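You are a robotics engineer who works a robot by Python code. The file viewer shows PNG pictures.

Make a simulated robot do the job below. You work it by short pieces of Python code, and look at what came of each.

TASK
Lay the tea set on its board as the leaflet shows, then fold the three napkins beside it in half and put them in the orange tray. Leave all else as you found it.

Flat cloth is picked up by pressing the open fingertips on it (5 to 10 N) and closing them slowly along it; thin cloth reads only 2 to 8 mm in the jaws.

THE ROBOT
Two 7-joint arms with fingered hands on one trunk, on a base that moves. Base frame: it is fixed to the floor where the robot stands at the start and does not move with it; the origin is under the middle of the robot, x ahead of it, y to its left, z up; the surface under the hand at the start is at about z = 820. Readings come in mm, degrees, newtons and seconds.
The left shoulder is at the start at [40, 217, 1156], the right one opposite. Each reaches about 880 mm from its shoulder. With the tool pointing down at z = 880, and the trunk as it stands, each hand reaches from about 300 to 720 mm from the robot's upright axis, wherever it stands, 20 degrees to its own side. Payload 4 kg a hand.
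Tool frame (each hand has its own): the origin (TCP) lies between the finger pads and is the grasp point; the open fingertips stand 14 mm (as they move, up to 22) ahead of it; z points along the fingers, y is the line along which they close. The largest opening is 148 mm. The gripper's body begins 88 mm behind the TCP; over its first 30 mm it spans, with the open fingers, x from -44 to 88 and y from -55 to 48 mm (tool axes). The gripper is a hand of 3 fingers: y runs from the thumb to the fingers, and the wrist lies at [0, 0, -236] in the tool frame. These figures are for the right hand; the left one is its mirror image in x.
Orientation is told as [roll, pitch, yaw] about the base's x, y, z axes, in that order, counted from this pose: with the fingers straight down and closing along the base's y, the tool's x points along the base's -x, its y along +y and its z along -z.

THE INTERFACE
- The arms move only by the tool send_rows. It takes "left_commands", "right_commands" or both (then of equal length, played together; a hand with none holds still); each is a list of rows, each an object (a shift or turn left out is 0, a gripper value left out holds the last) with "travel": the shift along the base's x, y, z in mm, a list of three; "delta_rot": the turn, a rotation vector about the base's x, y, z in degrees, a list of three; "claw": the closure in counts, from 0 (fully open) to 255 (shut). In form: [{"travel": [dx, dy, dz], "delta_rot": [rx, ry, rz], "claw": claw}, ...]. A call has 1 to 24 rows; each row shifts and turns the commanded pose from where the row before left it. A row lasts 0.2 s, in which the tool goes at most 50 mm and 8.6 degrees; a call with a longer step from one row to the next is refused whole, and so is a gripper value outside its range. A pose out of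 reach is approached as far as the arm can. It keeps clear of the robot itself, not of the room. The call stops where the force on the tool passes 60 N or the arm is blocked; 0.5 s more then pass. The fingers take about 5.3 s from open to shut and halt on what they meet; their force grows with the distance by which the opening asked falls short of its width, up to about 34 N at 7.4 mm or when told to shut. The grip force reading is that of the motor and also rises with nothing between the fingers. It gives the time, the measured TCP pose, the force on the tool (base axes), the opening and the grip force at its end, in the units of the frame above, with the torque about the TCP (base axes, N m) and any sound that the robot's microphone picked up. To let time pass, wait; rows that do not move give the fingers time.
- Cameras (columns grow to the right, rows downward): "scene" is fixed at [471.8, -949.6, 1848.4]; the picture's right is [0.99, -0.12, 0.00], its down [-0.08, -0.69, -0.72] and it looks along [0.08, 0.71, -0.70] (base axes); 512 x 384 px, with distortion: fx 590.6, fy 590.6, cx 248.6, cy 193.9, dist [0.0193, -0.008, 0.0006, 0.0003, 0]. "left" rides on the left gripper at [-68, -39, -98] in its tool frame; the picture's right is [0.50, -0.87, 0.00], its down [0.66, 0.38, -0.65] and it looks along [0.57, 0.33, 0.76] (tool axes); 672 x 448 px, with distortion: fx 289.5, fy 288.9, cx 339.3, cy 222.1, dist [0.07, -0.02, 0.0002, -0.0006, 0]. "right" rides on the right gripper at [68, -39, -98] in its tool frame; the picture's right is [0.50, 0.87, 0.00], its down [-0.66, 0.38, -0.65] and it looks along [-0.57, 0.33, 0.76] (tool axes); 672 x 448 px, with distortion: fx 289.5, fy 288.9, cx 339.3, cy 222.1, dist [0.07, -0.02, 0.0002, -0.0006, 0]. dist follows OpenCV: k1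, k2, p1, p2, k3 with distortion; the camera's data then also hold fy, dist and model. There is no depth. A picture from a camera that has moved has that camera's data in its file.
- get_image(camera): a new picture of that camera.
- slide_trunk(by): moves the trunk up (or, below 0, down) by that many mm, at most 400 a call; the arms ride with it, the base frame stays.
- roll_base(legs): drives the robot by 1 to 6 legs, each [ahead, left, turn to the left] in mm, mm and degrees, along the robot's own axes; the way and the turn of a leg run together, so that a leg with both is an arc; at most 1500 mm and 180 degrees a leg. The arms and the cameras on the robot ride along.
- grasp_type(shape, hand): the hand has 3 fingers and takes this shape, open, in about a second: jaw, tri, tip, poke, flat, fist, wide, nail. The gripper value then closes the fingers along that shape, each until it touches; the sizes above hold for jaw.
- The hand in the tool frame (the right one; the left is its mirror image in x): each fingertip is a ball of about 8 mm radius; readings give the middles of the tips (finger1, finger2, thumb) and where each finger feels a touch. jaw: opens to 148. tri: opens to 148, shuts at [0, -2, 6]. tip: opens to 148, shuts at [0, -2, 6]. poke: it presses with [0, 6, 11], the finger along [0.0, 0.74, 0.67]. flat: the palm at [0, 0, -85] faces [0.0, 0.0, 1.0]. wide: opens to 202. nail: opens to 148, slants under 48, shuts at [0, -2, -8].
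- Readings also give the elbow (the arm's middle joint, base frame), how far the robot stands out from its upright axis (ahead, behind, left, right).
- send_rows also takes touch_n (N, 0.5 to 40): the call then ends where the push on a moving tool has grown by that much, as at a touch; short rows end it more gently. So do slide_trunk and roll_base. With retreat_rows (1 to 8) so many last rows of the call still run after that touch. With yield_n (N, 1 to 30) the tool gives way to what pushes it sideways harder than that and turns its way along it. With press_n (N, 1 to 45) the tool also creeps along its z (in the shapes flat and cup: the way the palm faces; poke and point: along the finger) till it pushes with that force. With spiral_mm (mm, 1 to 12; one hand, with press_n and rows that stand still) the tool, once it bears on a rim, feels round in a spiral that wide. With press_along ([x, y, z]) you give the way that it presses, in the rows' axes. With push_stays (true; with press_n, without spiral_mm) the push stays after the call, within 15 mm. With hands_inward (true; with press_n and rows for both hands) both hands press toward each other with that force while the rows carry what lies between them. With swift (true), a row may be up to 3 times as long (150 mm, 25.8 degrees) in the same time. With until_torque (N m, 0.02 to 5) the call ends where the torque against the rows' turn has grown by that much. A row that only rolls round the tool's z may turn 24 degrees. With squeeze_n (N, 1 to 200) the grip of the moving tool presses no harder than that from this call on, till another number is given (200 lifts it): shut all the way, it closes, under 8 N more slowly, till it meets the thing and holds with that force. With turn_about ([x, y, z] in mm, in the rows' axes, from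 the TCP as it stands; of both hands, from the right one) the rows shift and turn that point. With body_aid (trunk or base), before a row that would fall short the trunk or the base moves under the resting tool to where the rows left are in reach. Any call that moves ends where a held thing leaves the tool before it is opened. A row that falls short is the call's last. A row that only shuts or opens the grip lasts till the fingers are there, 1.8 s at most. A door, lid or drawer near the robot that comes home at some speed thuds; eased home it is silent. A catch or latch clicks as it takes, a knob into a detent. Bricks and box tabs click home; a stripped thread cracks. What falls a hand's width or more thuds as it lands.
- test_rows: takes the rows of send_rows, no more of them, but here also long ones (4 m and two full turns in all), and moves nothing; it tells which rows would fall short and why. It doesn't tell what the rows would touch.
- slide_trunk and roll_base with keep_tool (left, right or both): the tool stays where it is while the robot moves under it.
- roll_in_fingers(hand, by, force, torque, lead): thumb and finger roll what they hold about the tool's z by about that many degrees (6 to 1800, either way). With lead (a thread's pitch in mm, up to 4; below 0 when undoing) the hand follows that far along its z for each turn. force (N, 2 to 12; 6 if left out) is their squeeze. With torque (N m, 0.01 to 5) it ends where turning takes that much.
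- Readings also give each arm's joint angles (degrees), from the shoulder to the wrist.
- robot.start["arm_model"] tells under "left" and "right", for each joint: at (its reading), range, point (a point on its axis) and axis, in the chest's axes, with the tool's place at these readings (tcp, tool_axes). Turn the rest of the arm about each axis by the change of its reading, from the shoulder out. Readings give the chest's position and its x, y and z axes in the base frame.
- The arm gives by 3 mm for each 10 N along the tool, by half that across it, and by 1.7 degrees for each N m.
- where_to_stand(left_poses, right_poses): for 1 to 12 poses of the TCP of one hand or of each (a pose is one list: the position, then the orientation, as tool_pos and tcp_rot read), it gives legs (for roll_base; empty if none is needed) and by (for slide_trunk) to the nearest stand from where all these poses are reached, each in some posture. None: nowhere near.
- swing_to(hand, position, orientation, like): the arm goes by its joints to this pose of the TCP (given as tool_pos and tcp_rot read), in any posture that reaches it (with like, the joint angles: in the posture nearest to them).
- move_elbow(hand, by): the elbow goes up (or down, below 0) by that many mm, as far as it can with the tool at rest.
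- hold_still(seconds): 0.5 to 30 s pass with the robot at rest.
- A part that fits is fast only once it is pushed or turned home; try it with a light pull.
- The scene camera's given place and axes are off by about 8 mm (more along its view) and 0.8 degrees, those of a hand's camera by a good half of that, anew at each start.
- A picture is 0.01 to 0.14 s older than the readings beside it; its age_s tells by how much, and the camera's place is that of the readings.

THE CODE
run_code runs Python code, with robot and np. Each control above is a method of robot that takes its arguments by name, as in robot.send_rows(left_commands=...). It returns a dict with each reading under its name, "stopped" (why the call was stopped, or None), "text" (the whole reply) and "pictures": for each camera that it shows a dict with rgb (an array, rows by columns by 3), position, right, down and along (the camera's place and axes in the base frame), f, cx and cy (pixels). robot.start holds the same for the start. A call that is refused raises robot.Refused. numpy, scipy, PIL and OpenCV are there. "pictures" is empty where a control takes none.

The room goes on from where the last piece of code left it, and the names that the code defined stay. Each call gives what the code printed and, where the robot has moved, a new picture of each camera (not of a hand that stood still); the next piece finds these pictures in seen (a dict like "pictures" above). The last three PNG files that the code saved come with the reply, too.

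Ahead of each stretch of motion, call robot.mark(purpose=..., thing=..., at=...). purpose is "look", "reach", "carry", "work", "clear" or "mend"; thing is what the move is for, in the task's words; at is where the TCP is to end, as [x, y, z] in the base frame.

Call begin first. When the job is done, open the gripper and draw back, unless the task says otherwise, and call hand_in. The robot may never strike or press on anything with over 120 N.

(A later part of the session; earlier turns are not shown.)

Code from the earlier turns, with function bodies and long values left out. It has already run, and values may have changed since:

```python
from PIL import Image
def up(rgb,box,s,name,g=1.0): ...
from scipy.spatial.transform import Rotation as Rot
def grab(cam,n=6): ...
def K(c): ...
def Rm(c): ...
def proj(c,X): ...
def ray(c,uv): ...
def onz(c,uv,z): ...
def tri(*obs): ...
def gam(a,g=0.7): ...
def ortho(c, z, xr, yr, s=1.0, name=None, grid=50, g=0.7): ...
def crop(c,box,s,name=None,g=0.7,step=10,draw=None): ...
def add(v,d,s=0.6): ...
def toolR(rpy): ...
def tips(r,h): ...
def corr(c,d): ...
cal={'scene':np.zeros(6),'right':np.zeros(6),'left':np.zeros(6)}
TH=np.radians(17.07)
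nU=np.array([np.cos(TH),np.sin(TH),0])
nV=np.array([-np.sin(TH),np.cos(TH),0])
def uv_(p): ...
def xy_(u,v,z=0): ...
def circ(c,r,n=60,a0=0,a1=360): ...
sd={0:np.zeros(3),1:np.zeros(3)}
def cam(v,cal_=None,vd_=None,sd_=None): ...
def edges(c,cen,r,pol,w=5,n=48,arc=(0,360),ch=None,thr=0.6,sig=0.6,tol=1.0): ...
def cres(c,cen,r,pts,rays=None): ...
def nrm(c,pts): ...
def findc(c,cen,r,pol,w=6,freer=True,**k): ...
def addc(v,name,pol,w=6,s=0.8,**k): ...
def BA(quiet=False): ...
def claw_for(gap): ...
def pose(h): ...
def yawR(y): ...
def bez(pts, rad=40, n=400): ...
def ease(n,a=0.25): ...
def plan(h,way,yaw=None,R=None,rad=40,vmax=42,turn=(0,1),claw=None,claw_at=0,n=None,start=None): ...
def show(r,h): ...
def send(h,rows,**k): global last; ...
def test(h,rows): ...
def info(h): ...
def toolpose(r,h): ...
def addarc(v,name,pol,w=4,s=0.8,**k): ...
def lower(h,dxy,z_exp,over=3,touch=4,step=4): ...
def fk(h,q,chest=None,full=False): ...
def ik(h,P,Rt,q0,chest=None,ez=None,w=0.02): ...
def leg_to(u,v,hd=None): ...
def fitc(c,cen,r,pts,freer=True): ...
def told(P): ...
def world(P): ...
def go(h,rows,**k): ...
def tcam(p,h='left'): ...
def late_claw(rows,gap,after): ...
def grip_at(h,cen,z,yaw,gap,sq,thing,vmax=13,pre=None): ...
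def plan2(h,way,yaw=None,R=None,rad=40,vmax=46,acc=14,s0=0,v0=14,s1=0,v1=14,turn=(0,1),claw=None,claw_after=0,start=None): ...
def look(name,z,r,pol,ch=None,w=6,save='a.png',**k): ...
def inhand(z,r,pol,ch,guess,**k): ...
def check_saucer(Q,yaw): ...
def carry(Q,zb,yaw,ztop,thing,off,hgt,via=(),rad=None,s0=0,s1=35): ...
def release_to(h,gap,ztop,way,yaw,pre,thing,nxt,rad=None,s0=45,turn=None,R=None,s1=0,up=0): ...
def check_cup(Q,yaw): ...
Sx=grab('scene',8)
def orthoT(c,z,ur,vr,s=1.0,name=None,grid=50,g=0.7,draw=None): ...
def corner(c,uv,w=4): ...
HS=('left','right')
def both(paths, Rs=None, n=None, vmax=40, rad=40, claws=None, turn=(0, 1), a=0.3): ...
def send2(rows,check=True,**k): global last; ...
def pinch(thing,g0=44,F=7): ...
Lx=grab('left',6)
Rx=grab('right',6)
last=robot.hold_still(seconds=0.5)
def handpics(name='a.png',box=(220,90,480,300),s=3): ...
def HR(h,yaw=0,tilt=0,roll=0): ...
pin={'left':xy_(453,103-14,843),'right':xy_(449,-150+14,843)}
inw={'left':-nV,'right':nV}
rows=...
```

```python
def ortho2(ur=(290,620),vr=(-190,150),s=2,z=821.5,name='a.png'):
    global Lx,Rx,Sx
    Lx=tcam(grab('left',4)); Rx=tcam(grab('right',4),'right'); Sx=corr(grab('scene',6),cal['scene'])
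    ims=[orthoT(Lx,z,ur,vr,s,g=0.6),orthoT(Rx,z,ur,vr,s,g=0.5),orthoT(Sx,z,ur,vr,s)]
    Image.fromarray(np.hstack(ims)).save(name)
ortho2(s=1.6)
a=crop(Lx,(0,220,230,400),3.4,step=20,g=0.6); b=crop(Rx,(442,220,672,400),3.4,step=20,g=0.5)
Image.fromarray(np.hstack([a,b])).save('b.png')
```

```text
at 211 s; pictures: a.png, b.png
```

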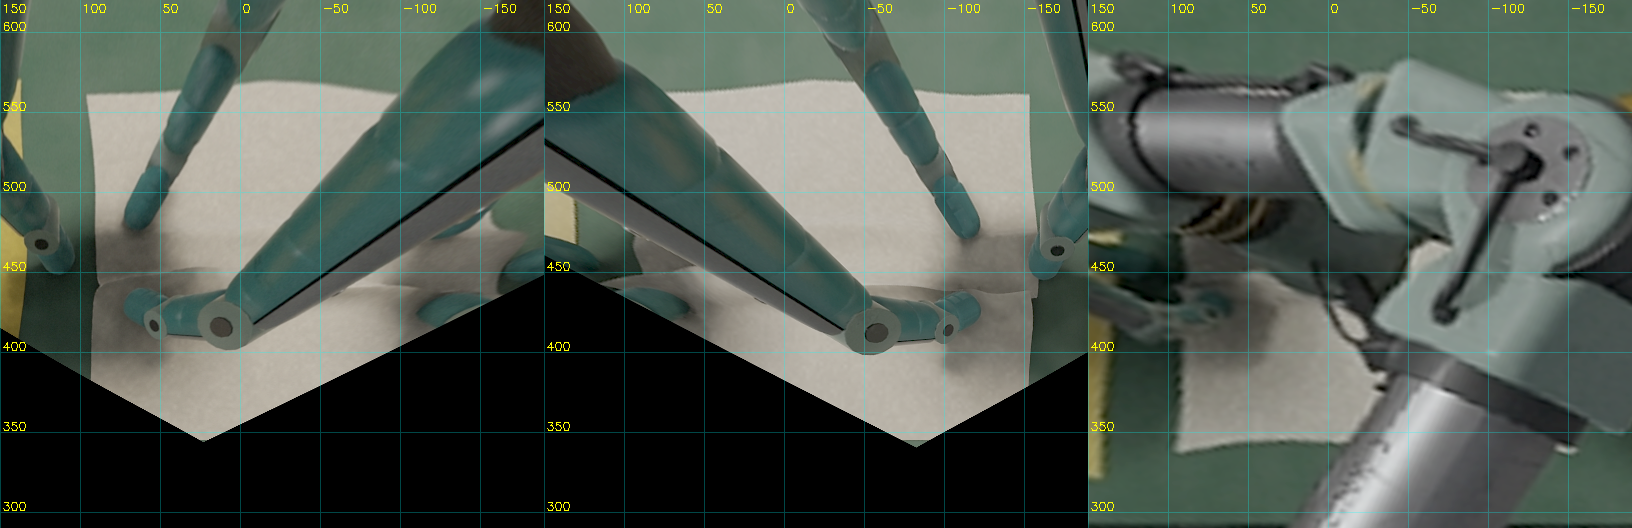

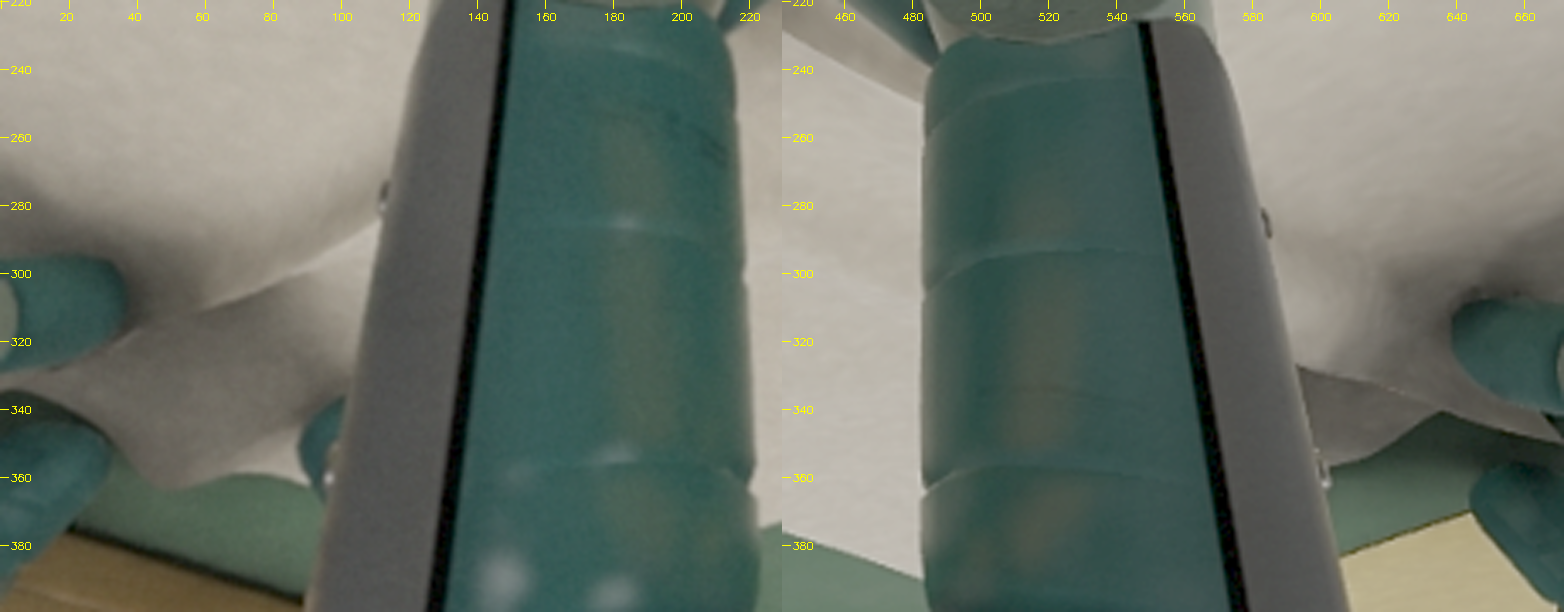

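```python
st_={'left':1.1,'right':0.6}
rows={h:[dict(claw=claw_for(g),travel=(inw[h]*st_[h]).tolist()) for g in np.arange(42,11,-4)]+[dict(claw=255) for i in range(4)] for h in HS}
send2(rows,check=False,press_n=6,squeeze_n=5); info('left'); info('right')
handpics(box=(180,60,520,320),s=2.3)
```

```text
t 215.3 stop None rows 12
   left [451.7  72. ] 832.8 [-3.6, -0.4, -163.2] F [-0.8, 0.0, 6.6] gap 14.6 grip 5.1 touch None q [71, 26, -83, 113, -149, 123, 132]
   right [ 449.5 -124.2] 833.2 [-4.1, -0.2, 16.8] F [-0.5, 1.8, 5.7] gap 14.3 grip 4.9 touch [None, [-6.1, 9.2, 12.9], None] q [76, 29, -89, 116, -143, 116, 139]
joints [71.3, 25.6, -82.7, 113.1, -148.9, 123.2, 131.9] elbow [282.0, 432.0, 1051.0] tips [[-7.9, 5.4, 3.0], [10.3, 5.5, 3.5], [-0.5, -11.1, 4.0]] chest [43.5, -8.8, 1156.7]
joints [75.8, 28.9, -88.8, 115.8, -142.8, 115.8, 139.1] elbow [498.0, -248.0, 1076.0] tips [[8.5, 5.0, 3.1], [-10.7, 6.3, 3.7], [0.5, -11.8, 4.4]] chest [43.5, -8.8, 1156.7]
at 215 s; pictures: scene, right, left, a.png
```

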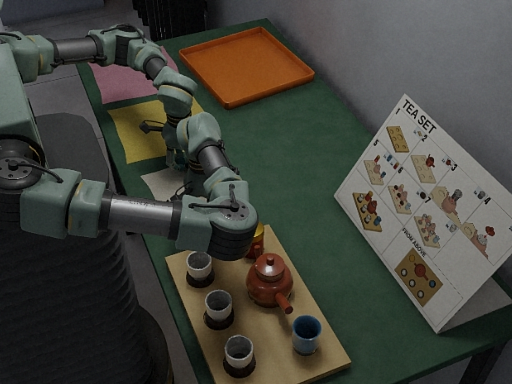

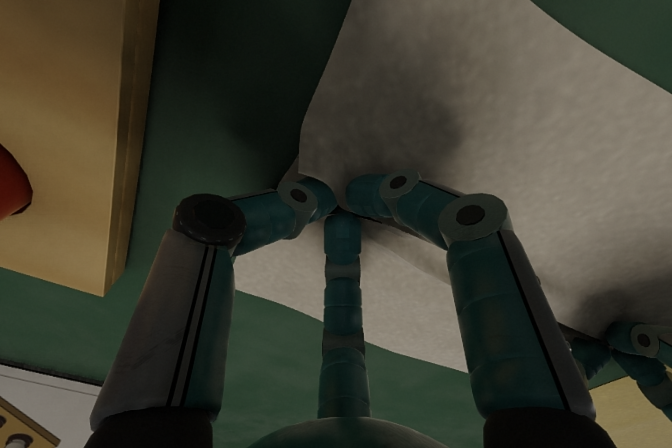

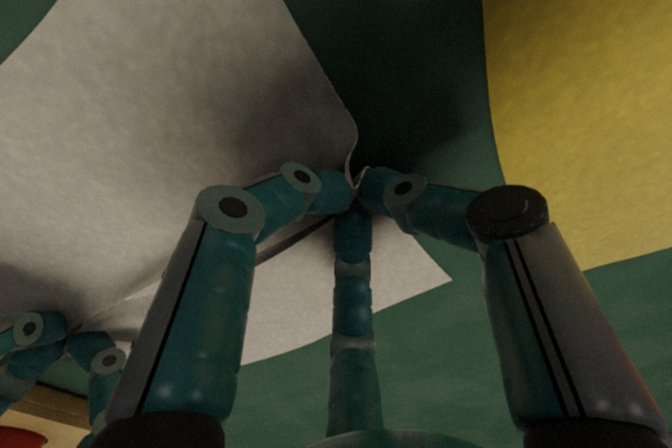

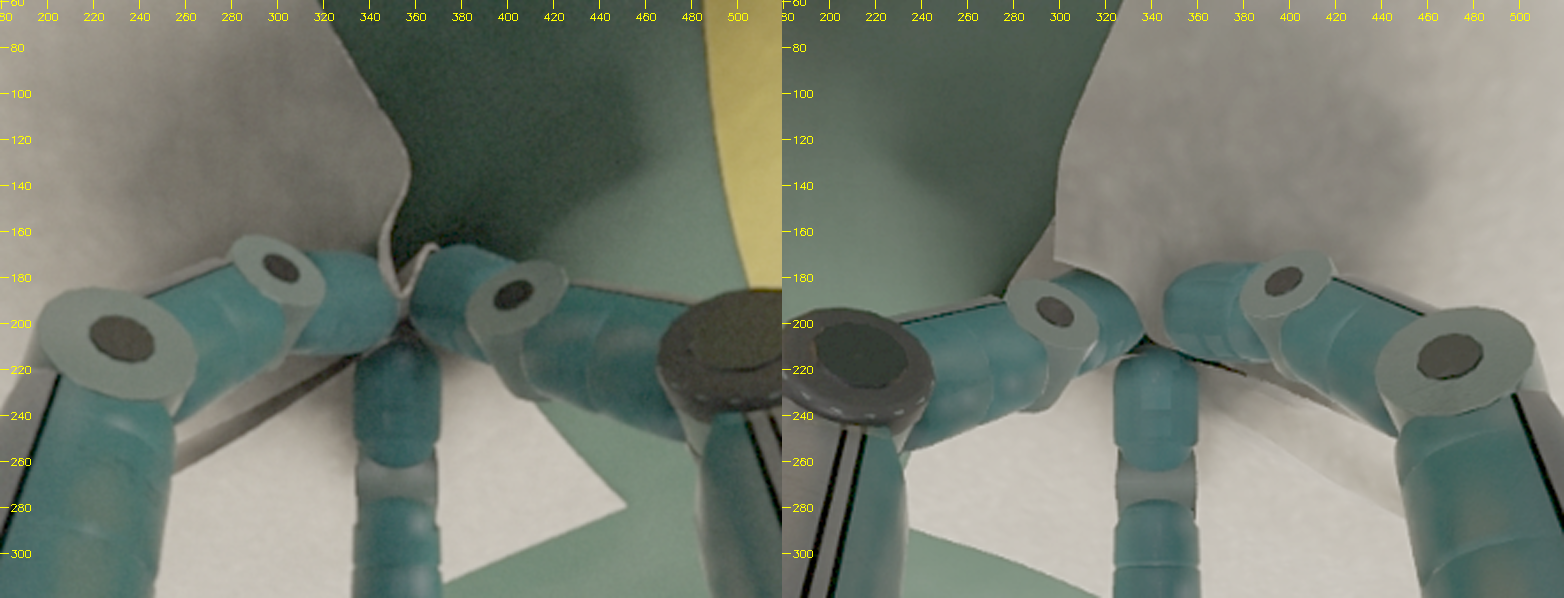

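```python
robot.mark(purpose='work',thing='white napkin',at=list(pose('left')[0]+[0,0,150]))
rows={h:[dict(claw=255),dict(claw=255)]+[dict(travel=[0,0,z]) for z in (2,4,6,8,8,8,6,3)] for h in HS}
send2(rows,check=False,squeeze_n=12); info('left'); info('right')
handpics(box=(0,0,672,448),s=1.2)
```

```text
t 218.7 stop None rows 10
   left [452.1  72.7] 875.8 [-3.7, -0.4, -163.2] F [0.3, -1.4, 0.4] gap 12.7 grip 11.8 touch None q [78, 26, -83, 115, -142, 124, 134]
   right [ 449.5 -125.6] 875.7 [-4.2, -0.1, 16.8] F [-1.0, 1.5, -0.1] gap 12.7 grip 11.4 touch None q [81, 29, -87, 118, -139, 120, 138]
joints [78.0, 25.9, -83.1, 115.0, -142.3, 123.8, 133.9] elbow [290.0, 437.0, 1090.0] tips [[-6.3, 4.8, 3.4], [9.2, 3.9, 2.2], [0.3, -7.4, 3.7]] chest [44.7, -8.6, 1156.4]
joints [80.6, 29.1, -86.6, 117.7, -139.0, 119.7, 138.3] elbow [504.0, -248.0, 1104.0] tips [[8.0, 4.4, 3.6], [-7.4, 5.6, 3.6], [0.2, -8.6, 2.5]] chest [44.7, -8.6, 1156.4]
at 219 s; pictures: scene, right, left, a.png
```

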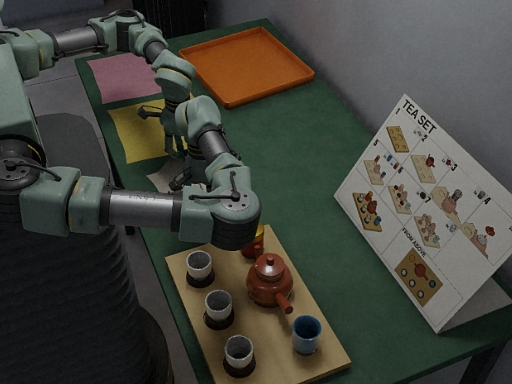

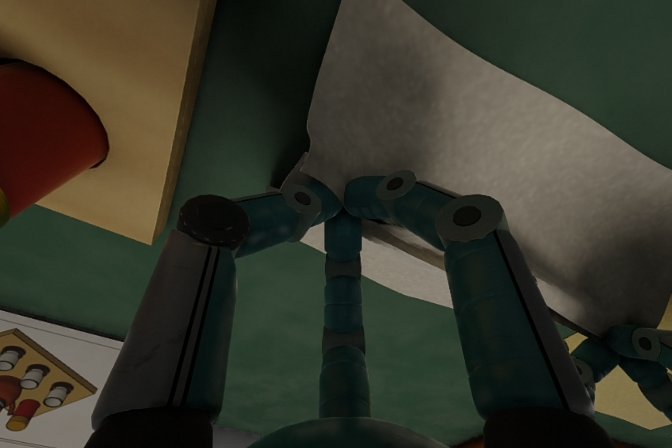

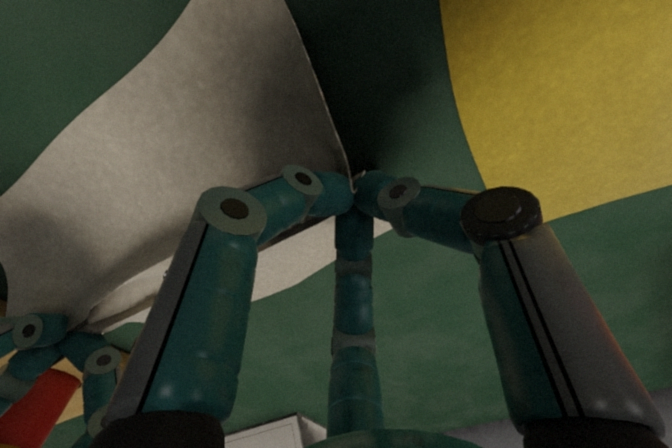

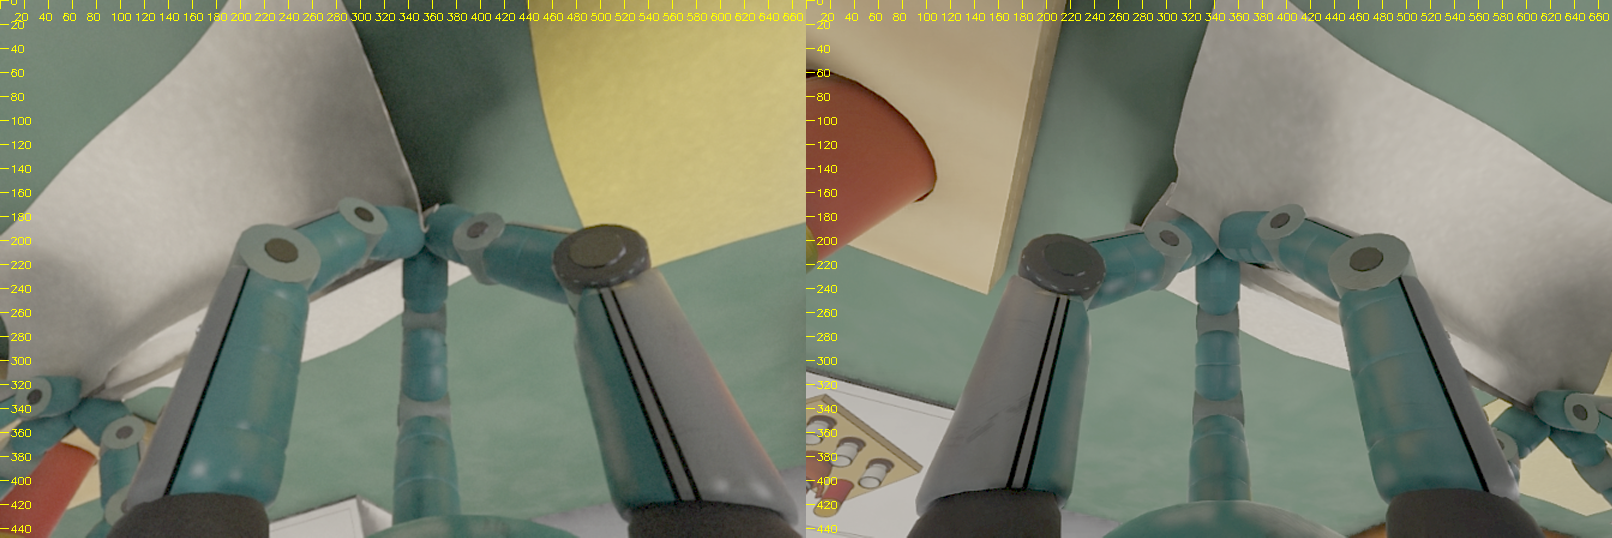

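```python
robot.mark(purpose='work',thing='white napkin',at=list(pose('left')[0]+[0,0,110]))
rows=both({h:[pose(h)[0]+[0,0,112]+inw[h]*1.0] for h in HS},vmax=16)
send2(rows)
handpics(box=(0,0,672,448),s=1.2)
Sx=corr(grab('scene',6),cal['scene']); crop(Sx,(100,90,300,260),5,'b.png',step=10)
```

```text
t 221.6 stop None rows 9
   left [452.1  71.5] 987.8 [-3.7, -0.4, -163.2] F [0.3, -0.8, 0.2] gap 12.7 grip 12.0 touch None q [91, 25, -78, 114, -132, 132, 130]
   right [ 449.9 -125.1] 987.4 [-4.2, -0.1, 16.8] F [-0.6, 1.1, -0.2] gap 12.7 grip 12.0 touch None q [93, 28, -81, 117, -129, 128, 134]
at 228 s; pictures: scene, right, left, a.png, b.png
```

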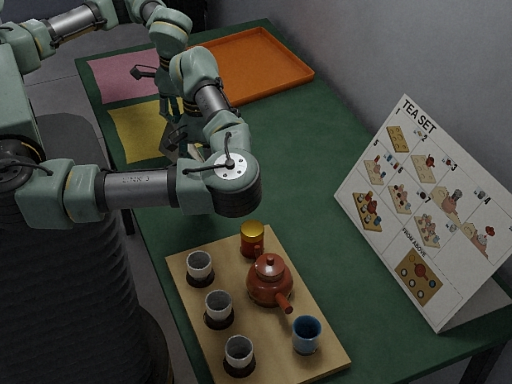

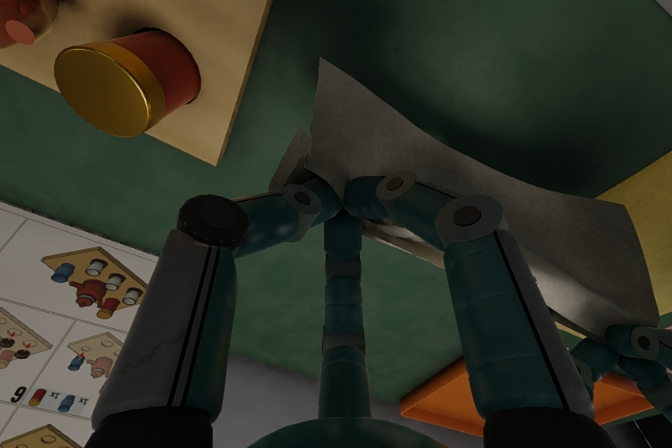

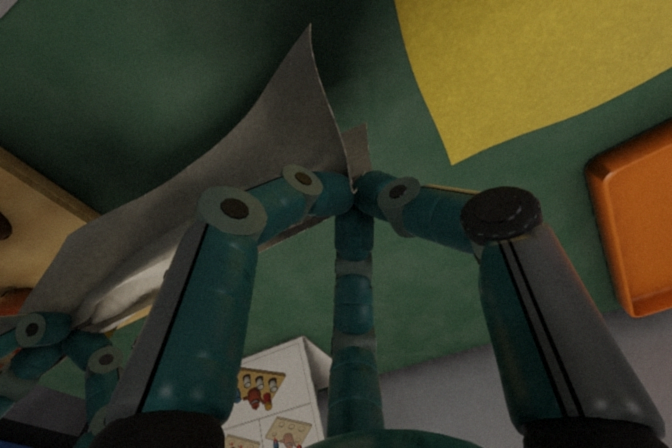

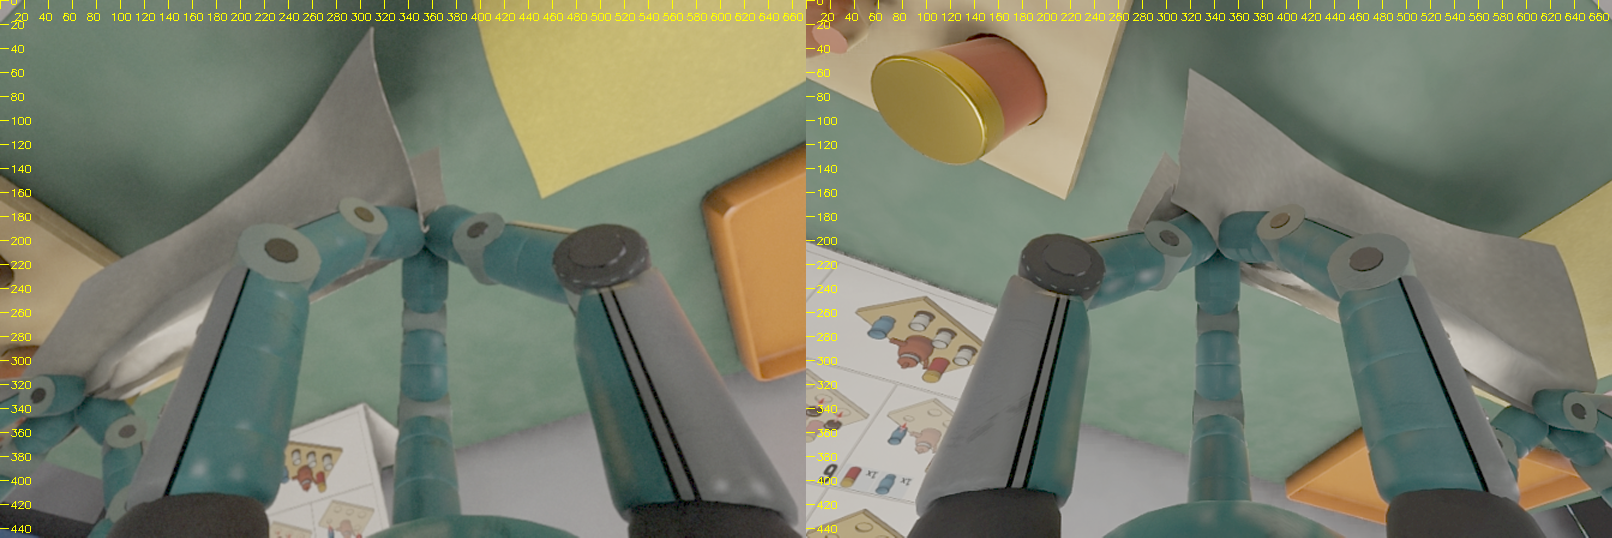

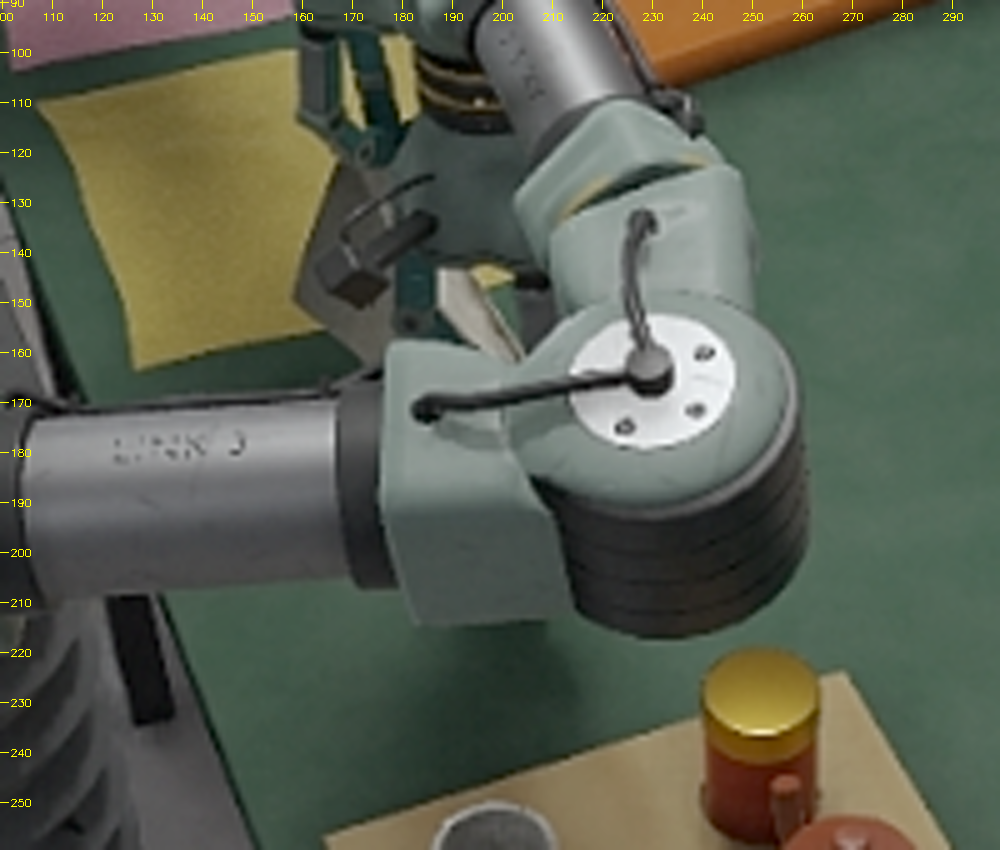

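```python
Lx=tcam(grab('left',2)); Rx=tcam(grab('right',2),'right')
def U3(p): return np.r_[uv_(p),round(p[2],1)]
for nm,o in (('NL',((Lx,(310,23)),(Rx,(624,204)),(Sx,(158,149.5)))),('NR',((Lx,(68,236)),(Rx,(320,57))))):
    X,e=tri(*o); print(nm,U3(X),e)
for z in (870,880,890): print(z,'FL',U3(onz(Lx,(365,124),z)),'FR',U3(onz(Rx,(299,127),z)))
cp,ca=np.array(last['chest position']),np.array(last['chest axes']).T
ch=(cp+(56-33.8)*nU+(432+19)*nV,ca)
TY=6.1; tU=np.array([np.cos(TH+np.radians(TY)),np.sin(TH+np.radians(TY)),0]); tV=np.array([-tU[1],tU[0],0]); TC=xy_(770,440)
for a,z,tilt in ((100,930,35),(110,930,40),(60,930,30),(0,850,15),(-20,850,15),(20,850,20),(40,850,25),(-110,850,10)):
    out=[]
    for h,s in (('left',1),('right',-1)):
        q,e,ea,el=ik(h,TC+a*tU+s*98*tV+[0,0,z],HR(h,TY,tilt,4).as_matrix()@np.diag([-1,1,-1.]),np.array(last[h+'_joint angles']),chest=ch,ez=1130)
        out.append((q.round().tolist(),round(e,1)))
    print(a,z,tilt,out)
```

```text
NL [395.7  83.  891.4] [[0.1, 0.7], [-1.2, 0.1], [-0.4, -0.1]]
NR [ 420.  -162.1  898.1] [[0.1, 0.1], [0.1, -0.1]]
870 FL [468.8  83.3 870. ] FR [ 476.  -155.5  870. ]
880 FL [464.9  84.  880. ] FR [ 471.6 -155.7  880. ]
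890 FL [461.   84.7 890. ] FR [ 467.3 -155.8  890. ]
100 930 35 [([85.0, -5.0, -78.0, 16.0, -144.0, 71.0, 104.0], 0.2), ([85.0, -7.0, -77.0, 11.0, -135.0, 63.0, 91.0], 8.8)]
110 930 40 [([85.0, -1.0, -87.0, 26.0, -142.0, 67.0, 115.0], 0.1), ([84.0, -7.0, -78.0, 11.0, -135.0, 57.0, 95.0], 5.8)]
60 930 30 [([85.0, 5.0, -81.0, 41.0, -148.0, 86.0, 111.0], 0.0), ([85.0, 1.0, -78.0, 30.0, -141.0, 78.0, 95.0], 0.1)]
0 850 15 [([86.0, 4.0, -101.0, 40.0, -123.0, 85.0, 111.0], 0.0), ([85.0, 0.0, -102.0, 28.0, -114.0, 80.0, 93.0], 0.1)]
-20 850 15 [([86.0, 9.0, -99.0, 52.0, -127.0, 87.0, 117.0], 0.0), ([86.0, 7.0, -101.0, 44.0, -121.0, 82.0, 103.0], 0.0)]
20 850 20 [([86.0, 4.0, -103.0, 39.0, -122.0, 79.0, 115.0], 0.0), ([85.0, -1.0, -105.0, 27.0, -112.0, 73.0, 96.0], 0.1)]
40 850 25 [([86.0, 3.0, -106.0, 38.0, -121.0, 72.0, 119.0], 0.0), ([85.0, -2.0, -108.0, 24.0, -109.0, 66.0, 98.0], 0.1)]
-110 850 10 [([86.0, 17.0, -97.0, 78.0, -132.0, 97.0, 129.0], 0.0), ([86.0, 19.0, -98.0, 75.0, -130.0, 93.0, 116.0], 0.0)]
at 228 s; pictures: none, as the robot has not moved
```

```python
def pair(a,z,b=0,half=98.3): return {h:TC+a*tU+(b+s*half)*tV+[0,0,z] for h,s in (('left',1),('right',-1))}
def T3(p): d=np.array(p)-TC; return np.array([d@tU,d@tV,p[2]]).round(1)
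robot.mark(purpose='carry',thing='white napkin',at=list(pair(90,985)['left']))
last=robot.roll_base(legs=[leg_to(44,378),[0,0,22.1-last['robot x, y, heading'][2]]]); STAND=5; sd[5]=np.zeros(3)
print(last['stopped'],last['robot x, y, heading'],uv_(last['robot x, y, heading'][:2]),T3(last['left_tool_pos']),T3(last['right_tool_pos']),last['left_finger_gap'],last['right_finger_gap'])
half=np.linalg.norm(pose('left')[0]-pose('right')[0])/2; print(half)
B0=5   # the cloth overhangs the right hand more than the left
tgt=pair(90,985,B0+6,half)
rows=both({h:[tgt[h]] for h in HS},{h:HR(h,TY,40,4) for h in HS},vmax=28)
if not last['stopped']: send2(rows)
handpics(box=(0,0,672,448),s=1.2)
```

```text
None [-65.9, 373.1, 22.3] [ 46.5 376. ] [-309.    95.2  987.7] [-317.  -101.4  987.5] 12.7 12.7
98.38603813549972
t 237.1 stop None rows 19
   left [847.7 559.1] 984.5 [-3.9, 39.9, -156.6] F [0.2, -0.7, -1.7] gap 12.7 grip 11.8 touch None q [90, 3, -85, 35, -141, 73, 110]
   right [872.3 365.4] 984.5 [-4.3, -40.0, 23.2] F [-0.3, 0.1, -0.5] gap 12.1 grip 12.2 touch None q [90, -3, -81, 23, -141, 70, 103]
at 241 s; pictures: scene, right, left, a.png
```

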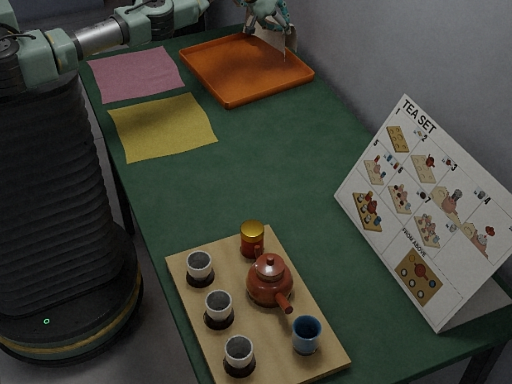

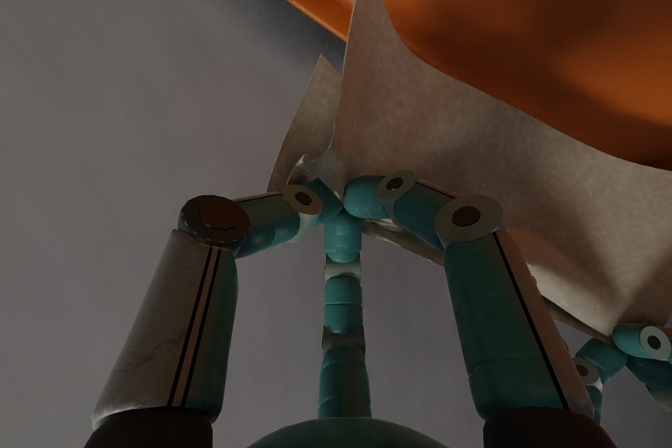

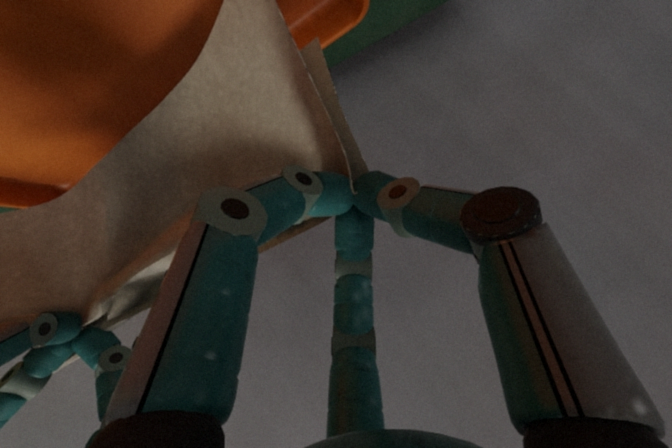

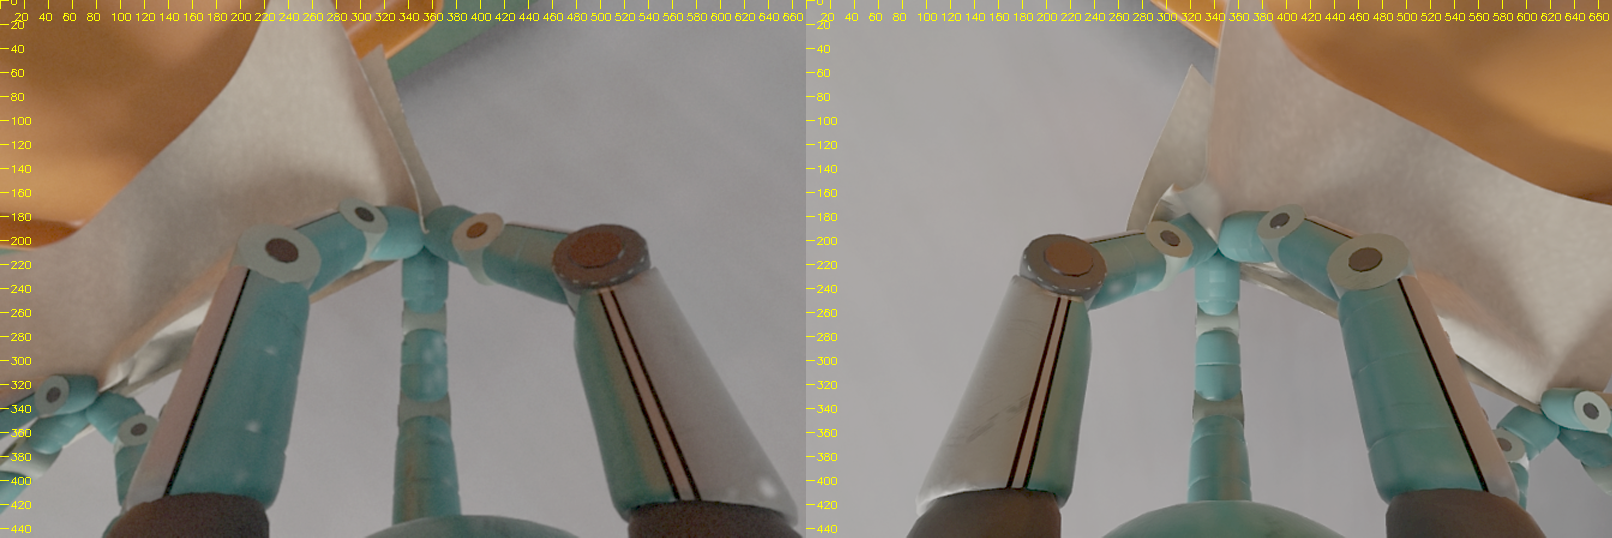

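```python
Sx=corr(grab('scene',4),cal['scene']); Lx=tcam(grab('left',1)); Rx=tcam(grab('right',1),'right')
dr=[[TC+a*tU+b*tV+[0,0,z] for a in (90,) for b in (-130,125) for z in range(824,990,10)]]
crop(Sx,(225,0,325,110),9,'a.png',step=10,draw=dr)
for z in (870,880,890): print(z,'FL',T3(onz(Lx,(318,37),z)),'FR',T3(onz(Rx,(321,54),z)),'near mid',T3(onz(Lx,(165,95),z)),T3(onz(Rx,(500,103),z)))
```

```text
870 FL [124.9 121.3 870. ] FR [ 158.9 -123.   870. ] near mid [ 97.1  26.9 870. ] [107.2 -11.4 870. ]
880 FL [114.6 122.3 880. ] FR [ 146.5 -122.7  880. ] near mid [ 88.7  34.3 880. ] [ 98.2 -18.6 880. ]
890 FL [104.4 123.3 890. ] FR [ 134.1 -122.5  890. ] near mid [ 80.3  41.7 890. ] [ 89.3 -25.9 890. ]
at 246 s; pictures: a.png
```

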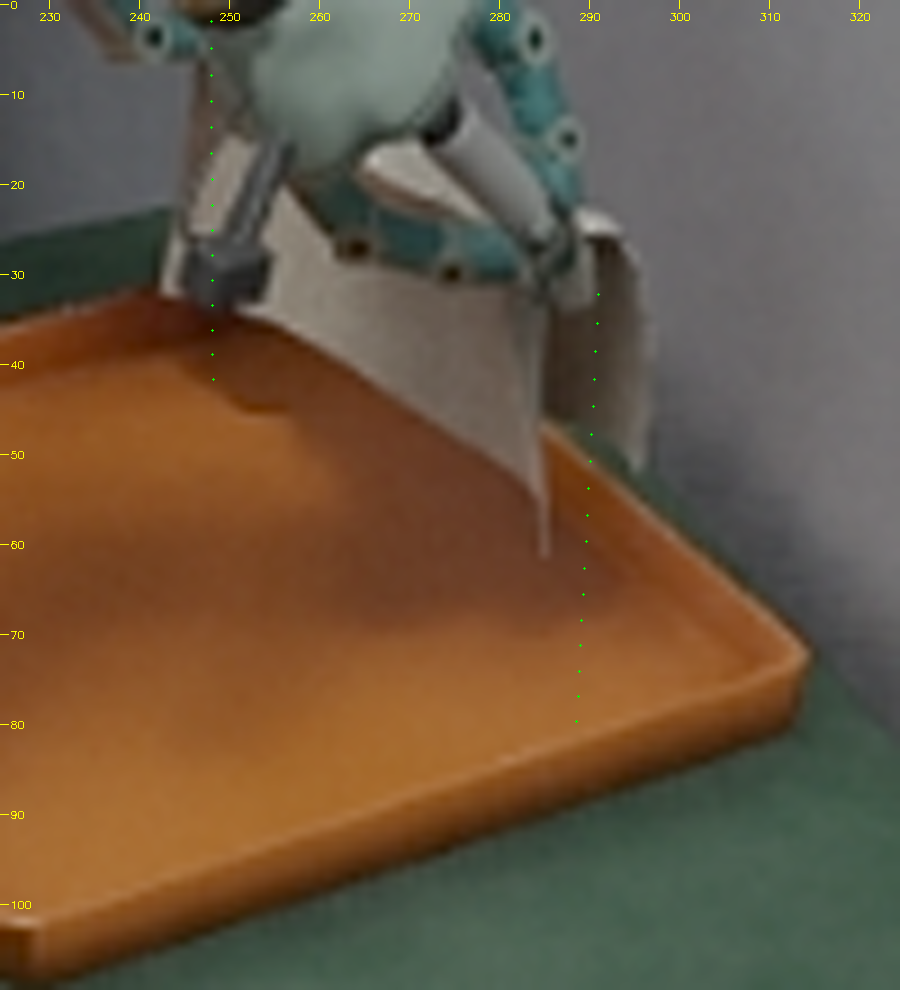

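```python
def lay(pts,b,tilt_end,half,vmax=14,turn=(0.25,1),rad=25):
    paths={h:[pair(a,z,b,half)[h] for a,z in pts] for h in HS}
    rows=both(paths,{h:HR(h,TY,tilt_end,4) for h in HS},vmax=vmax,rad=rad,turn=turn,a=0.2)
    return rows
robot.mark(purpose='carry',thing='white napkin',at=list(pair(-40,845,11,half)['left']))
rows=lay([(88,928),(45,895),(5,868),(-40,845)],11,15,half)
send2(rows)
Sx=corr(grab('scene',4),cal['scene']); crop(Sx,(170,0,325,115),7,'b.png',step=10)
handpics(box=(0,0,672,448),s=1.2)
```

```text
t 251.2 stop None rows 18
   left [718.3 544. ] 845.2 [-4.2, 15.0, -157.0] F [0.4, -1.1, -0.2] gap 10.2 grip 12.5 touch None q [83, 11, -91, 55, -136, 91, 111]
   right [736.1 347.2] 845.3 [-3.5, -14.8, 23.0] F [-0.3, 1.3, 0.3] gap 11.8 grip 11.7 touch None q [82, 10, -88, 54, -137, 92, 109]
at 251 s; pictures: scene, right, left, b.png, a.png
```

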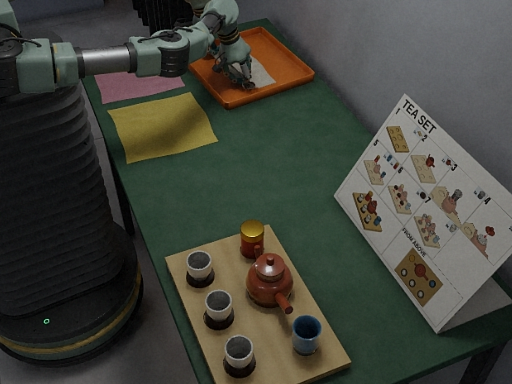

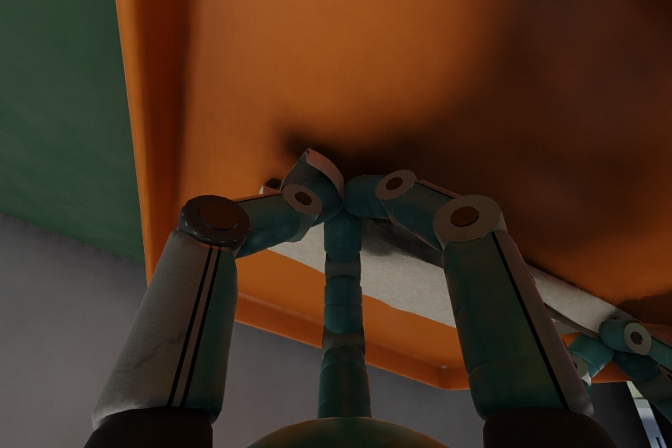

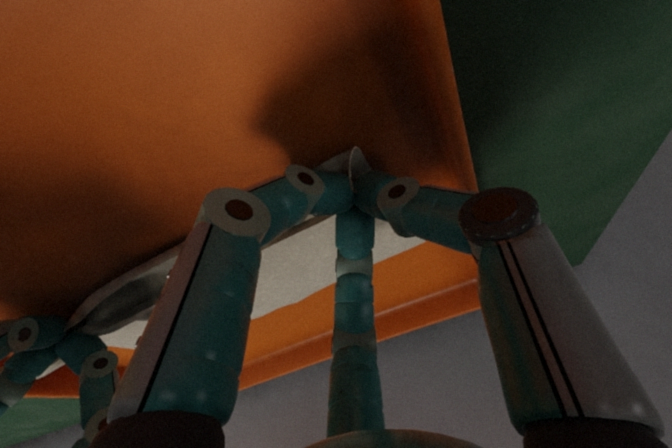

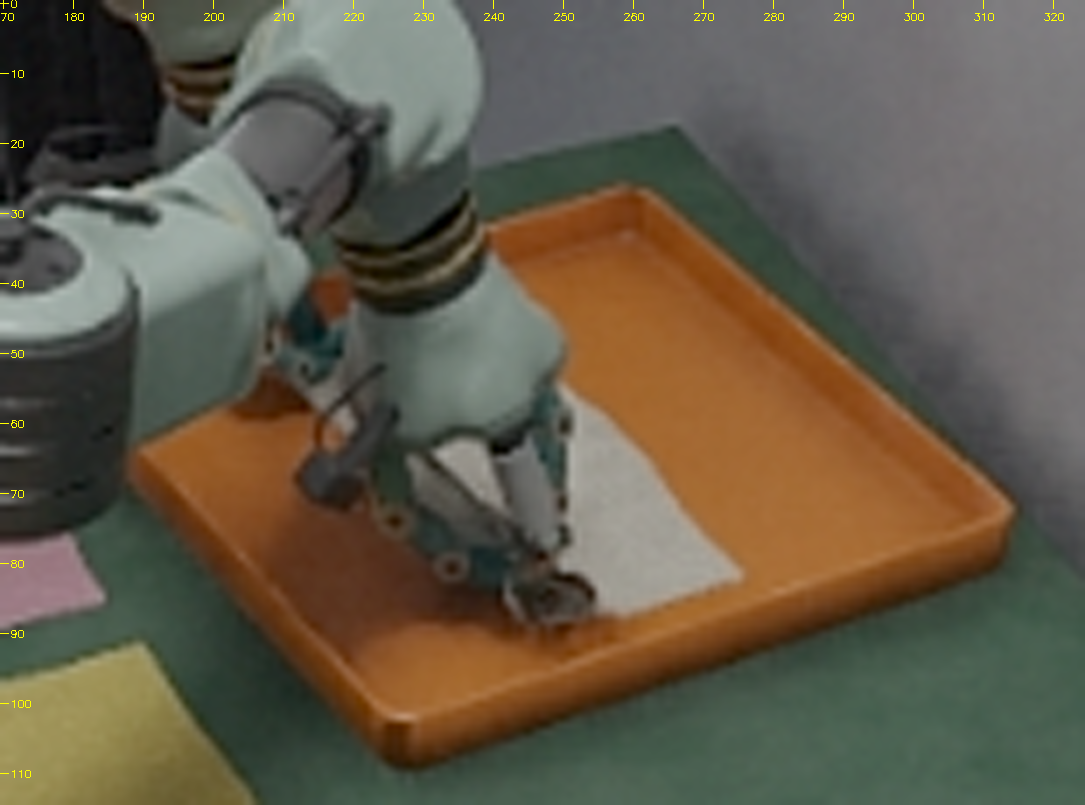

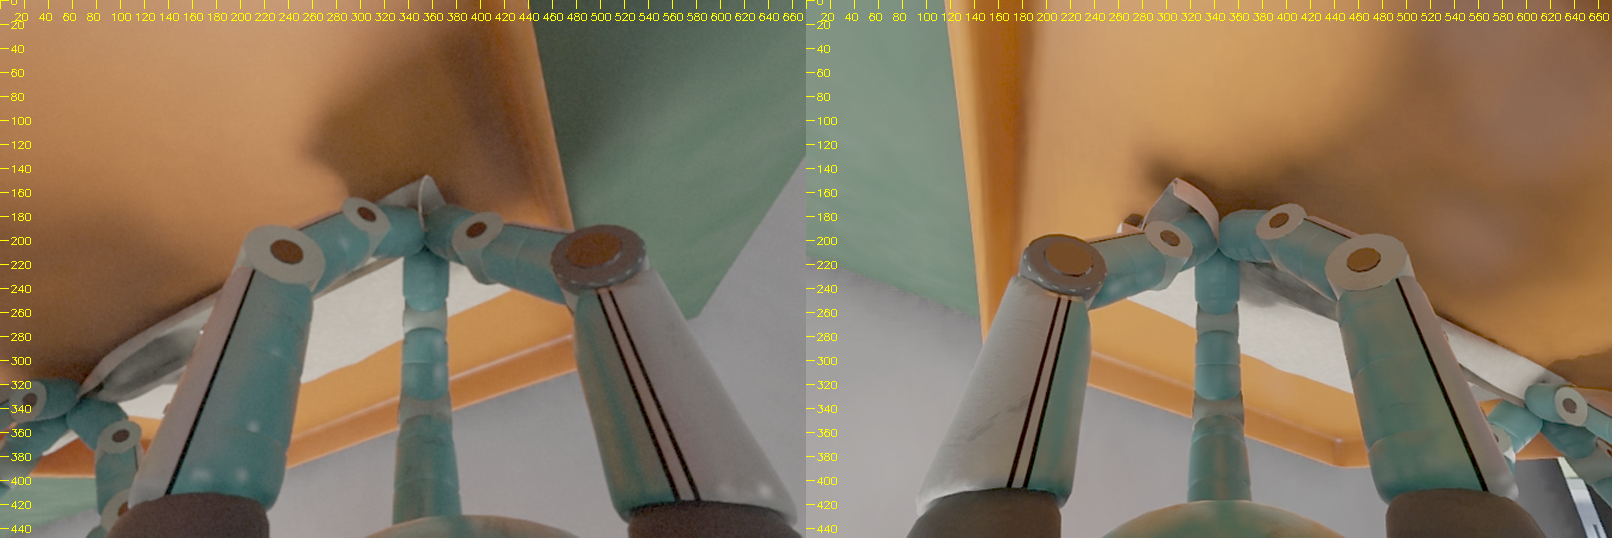

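```python
def let_go(thing,gap=30,up=75):
    robot.mark(purpose='clear',thing=thing,at=list(pose('left')[0]+[0,0,up]))
    rows={h:[dict(claw=claw_for(gap))] for h in HS}
    send2(rows,check=False)
    rows=both({h:[pose(h)[0]+[0,0,up]-tU*15] for h in HS},vmax=14)
    return send2(rows)
let_go('white napkin')
def traypics(name='a.png',z=826):
    global Lx,Rx,Sx
    Lx=tcam(grab('left',3)); Rx=tcam(grab('right',3),'right'); Sx=corr(grab('scene',6),cal['scene'])
    ims=[]
    for c,g in ((Lx,.55),(Rx,.5),(Sx,.7)):
        c2=dict(c); R=np.array([tU,tV,[0,0,1]])
        c2['position']=R@(np.array(c['position'])-TC)
        for k in ('right','down','along'): c2[k]=R@np.array(c[k])
        ims.append(ortho(c2,z,(-170,170),(-175,175),1.5,None,50,g))
    Image.fromarray(np.hstack(ims)).save(name)
traypics(); crop(Sx,(170,0,325,115),7,'b.png',step=10)
```

```text
t 252.2 stop None rows 1
   left [718.5 544.3] 845.4 [-4.2, 15.0, -157.0] F [-0.1, 0.3, 0.5] gap 30.1 grip 0.0 touch None q [83, 11, -91, 55, -136, 91, 111]
   right [736.5 346.8] 845.9 [-3.6, -14.8, 23.0] F [0.1, 0.4, 0.5] gap 30.4 grip 0.0 touch None q [82, 10, -88, 54, -137, 92, 109]
t 254.4 stop None rows 7
   left [703.4 542.3] 920.5 [-4.2, 15.0, -157.0] F [0.0, 0.5, -0.1] gap 30.1 grip 0.1 touch None q [90, 14, -92, 64, -134, 99, 112]
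   right [721.3 344.9] 920.7 [-3.5, -14.8, 23.0] F [-0.7, 0.1, 0.4] gap 30.4 grip 0.1 touch None q [89, 13, -89, 63, -136, 100, 109]
at 254 s; pictures: scene, right, left, a.png, b.png
```

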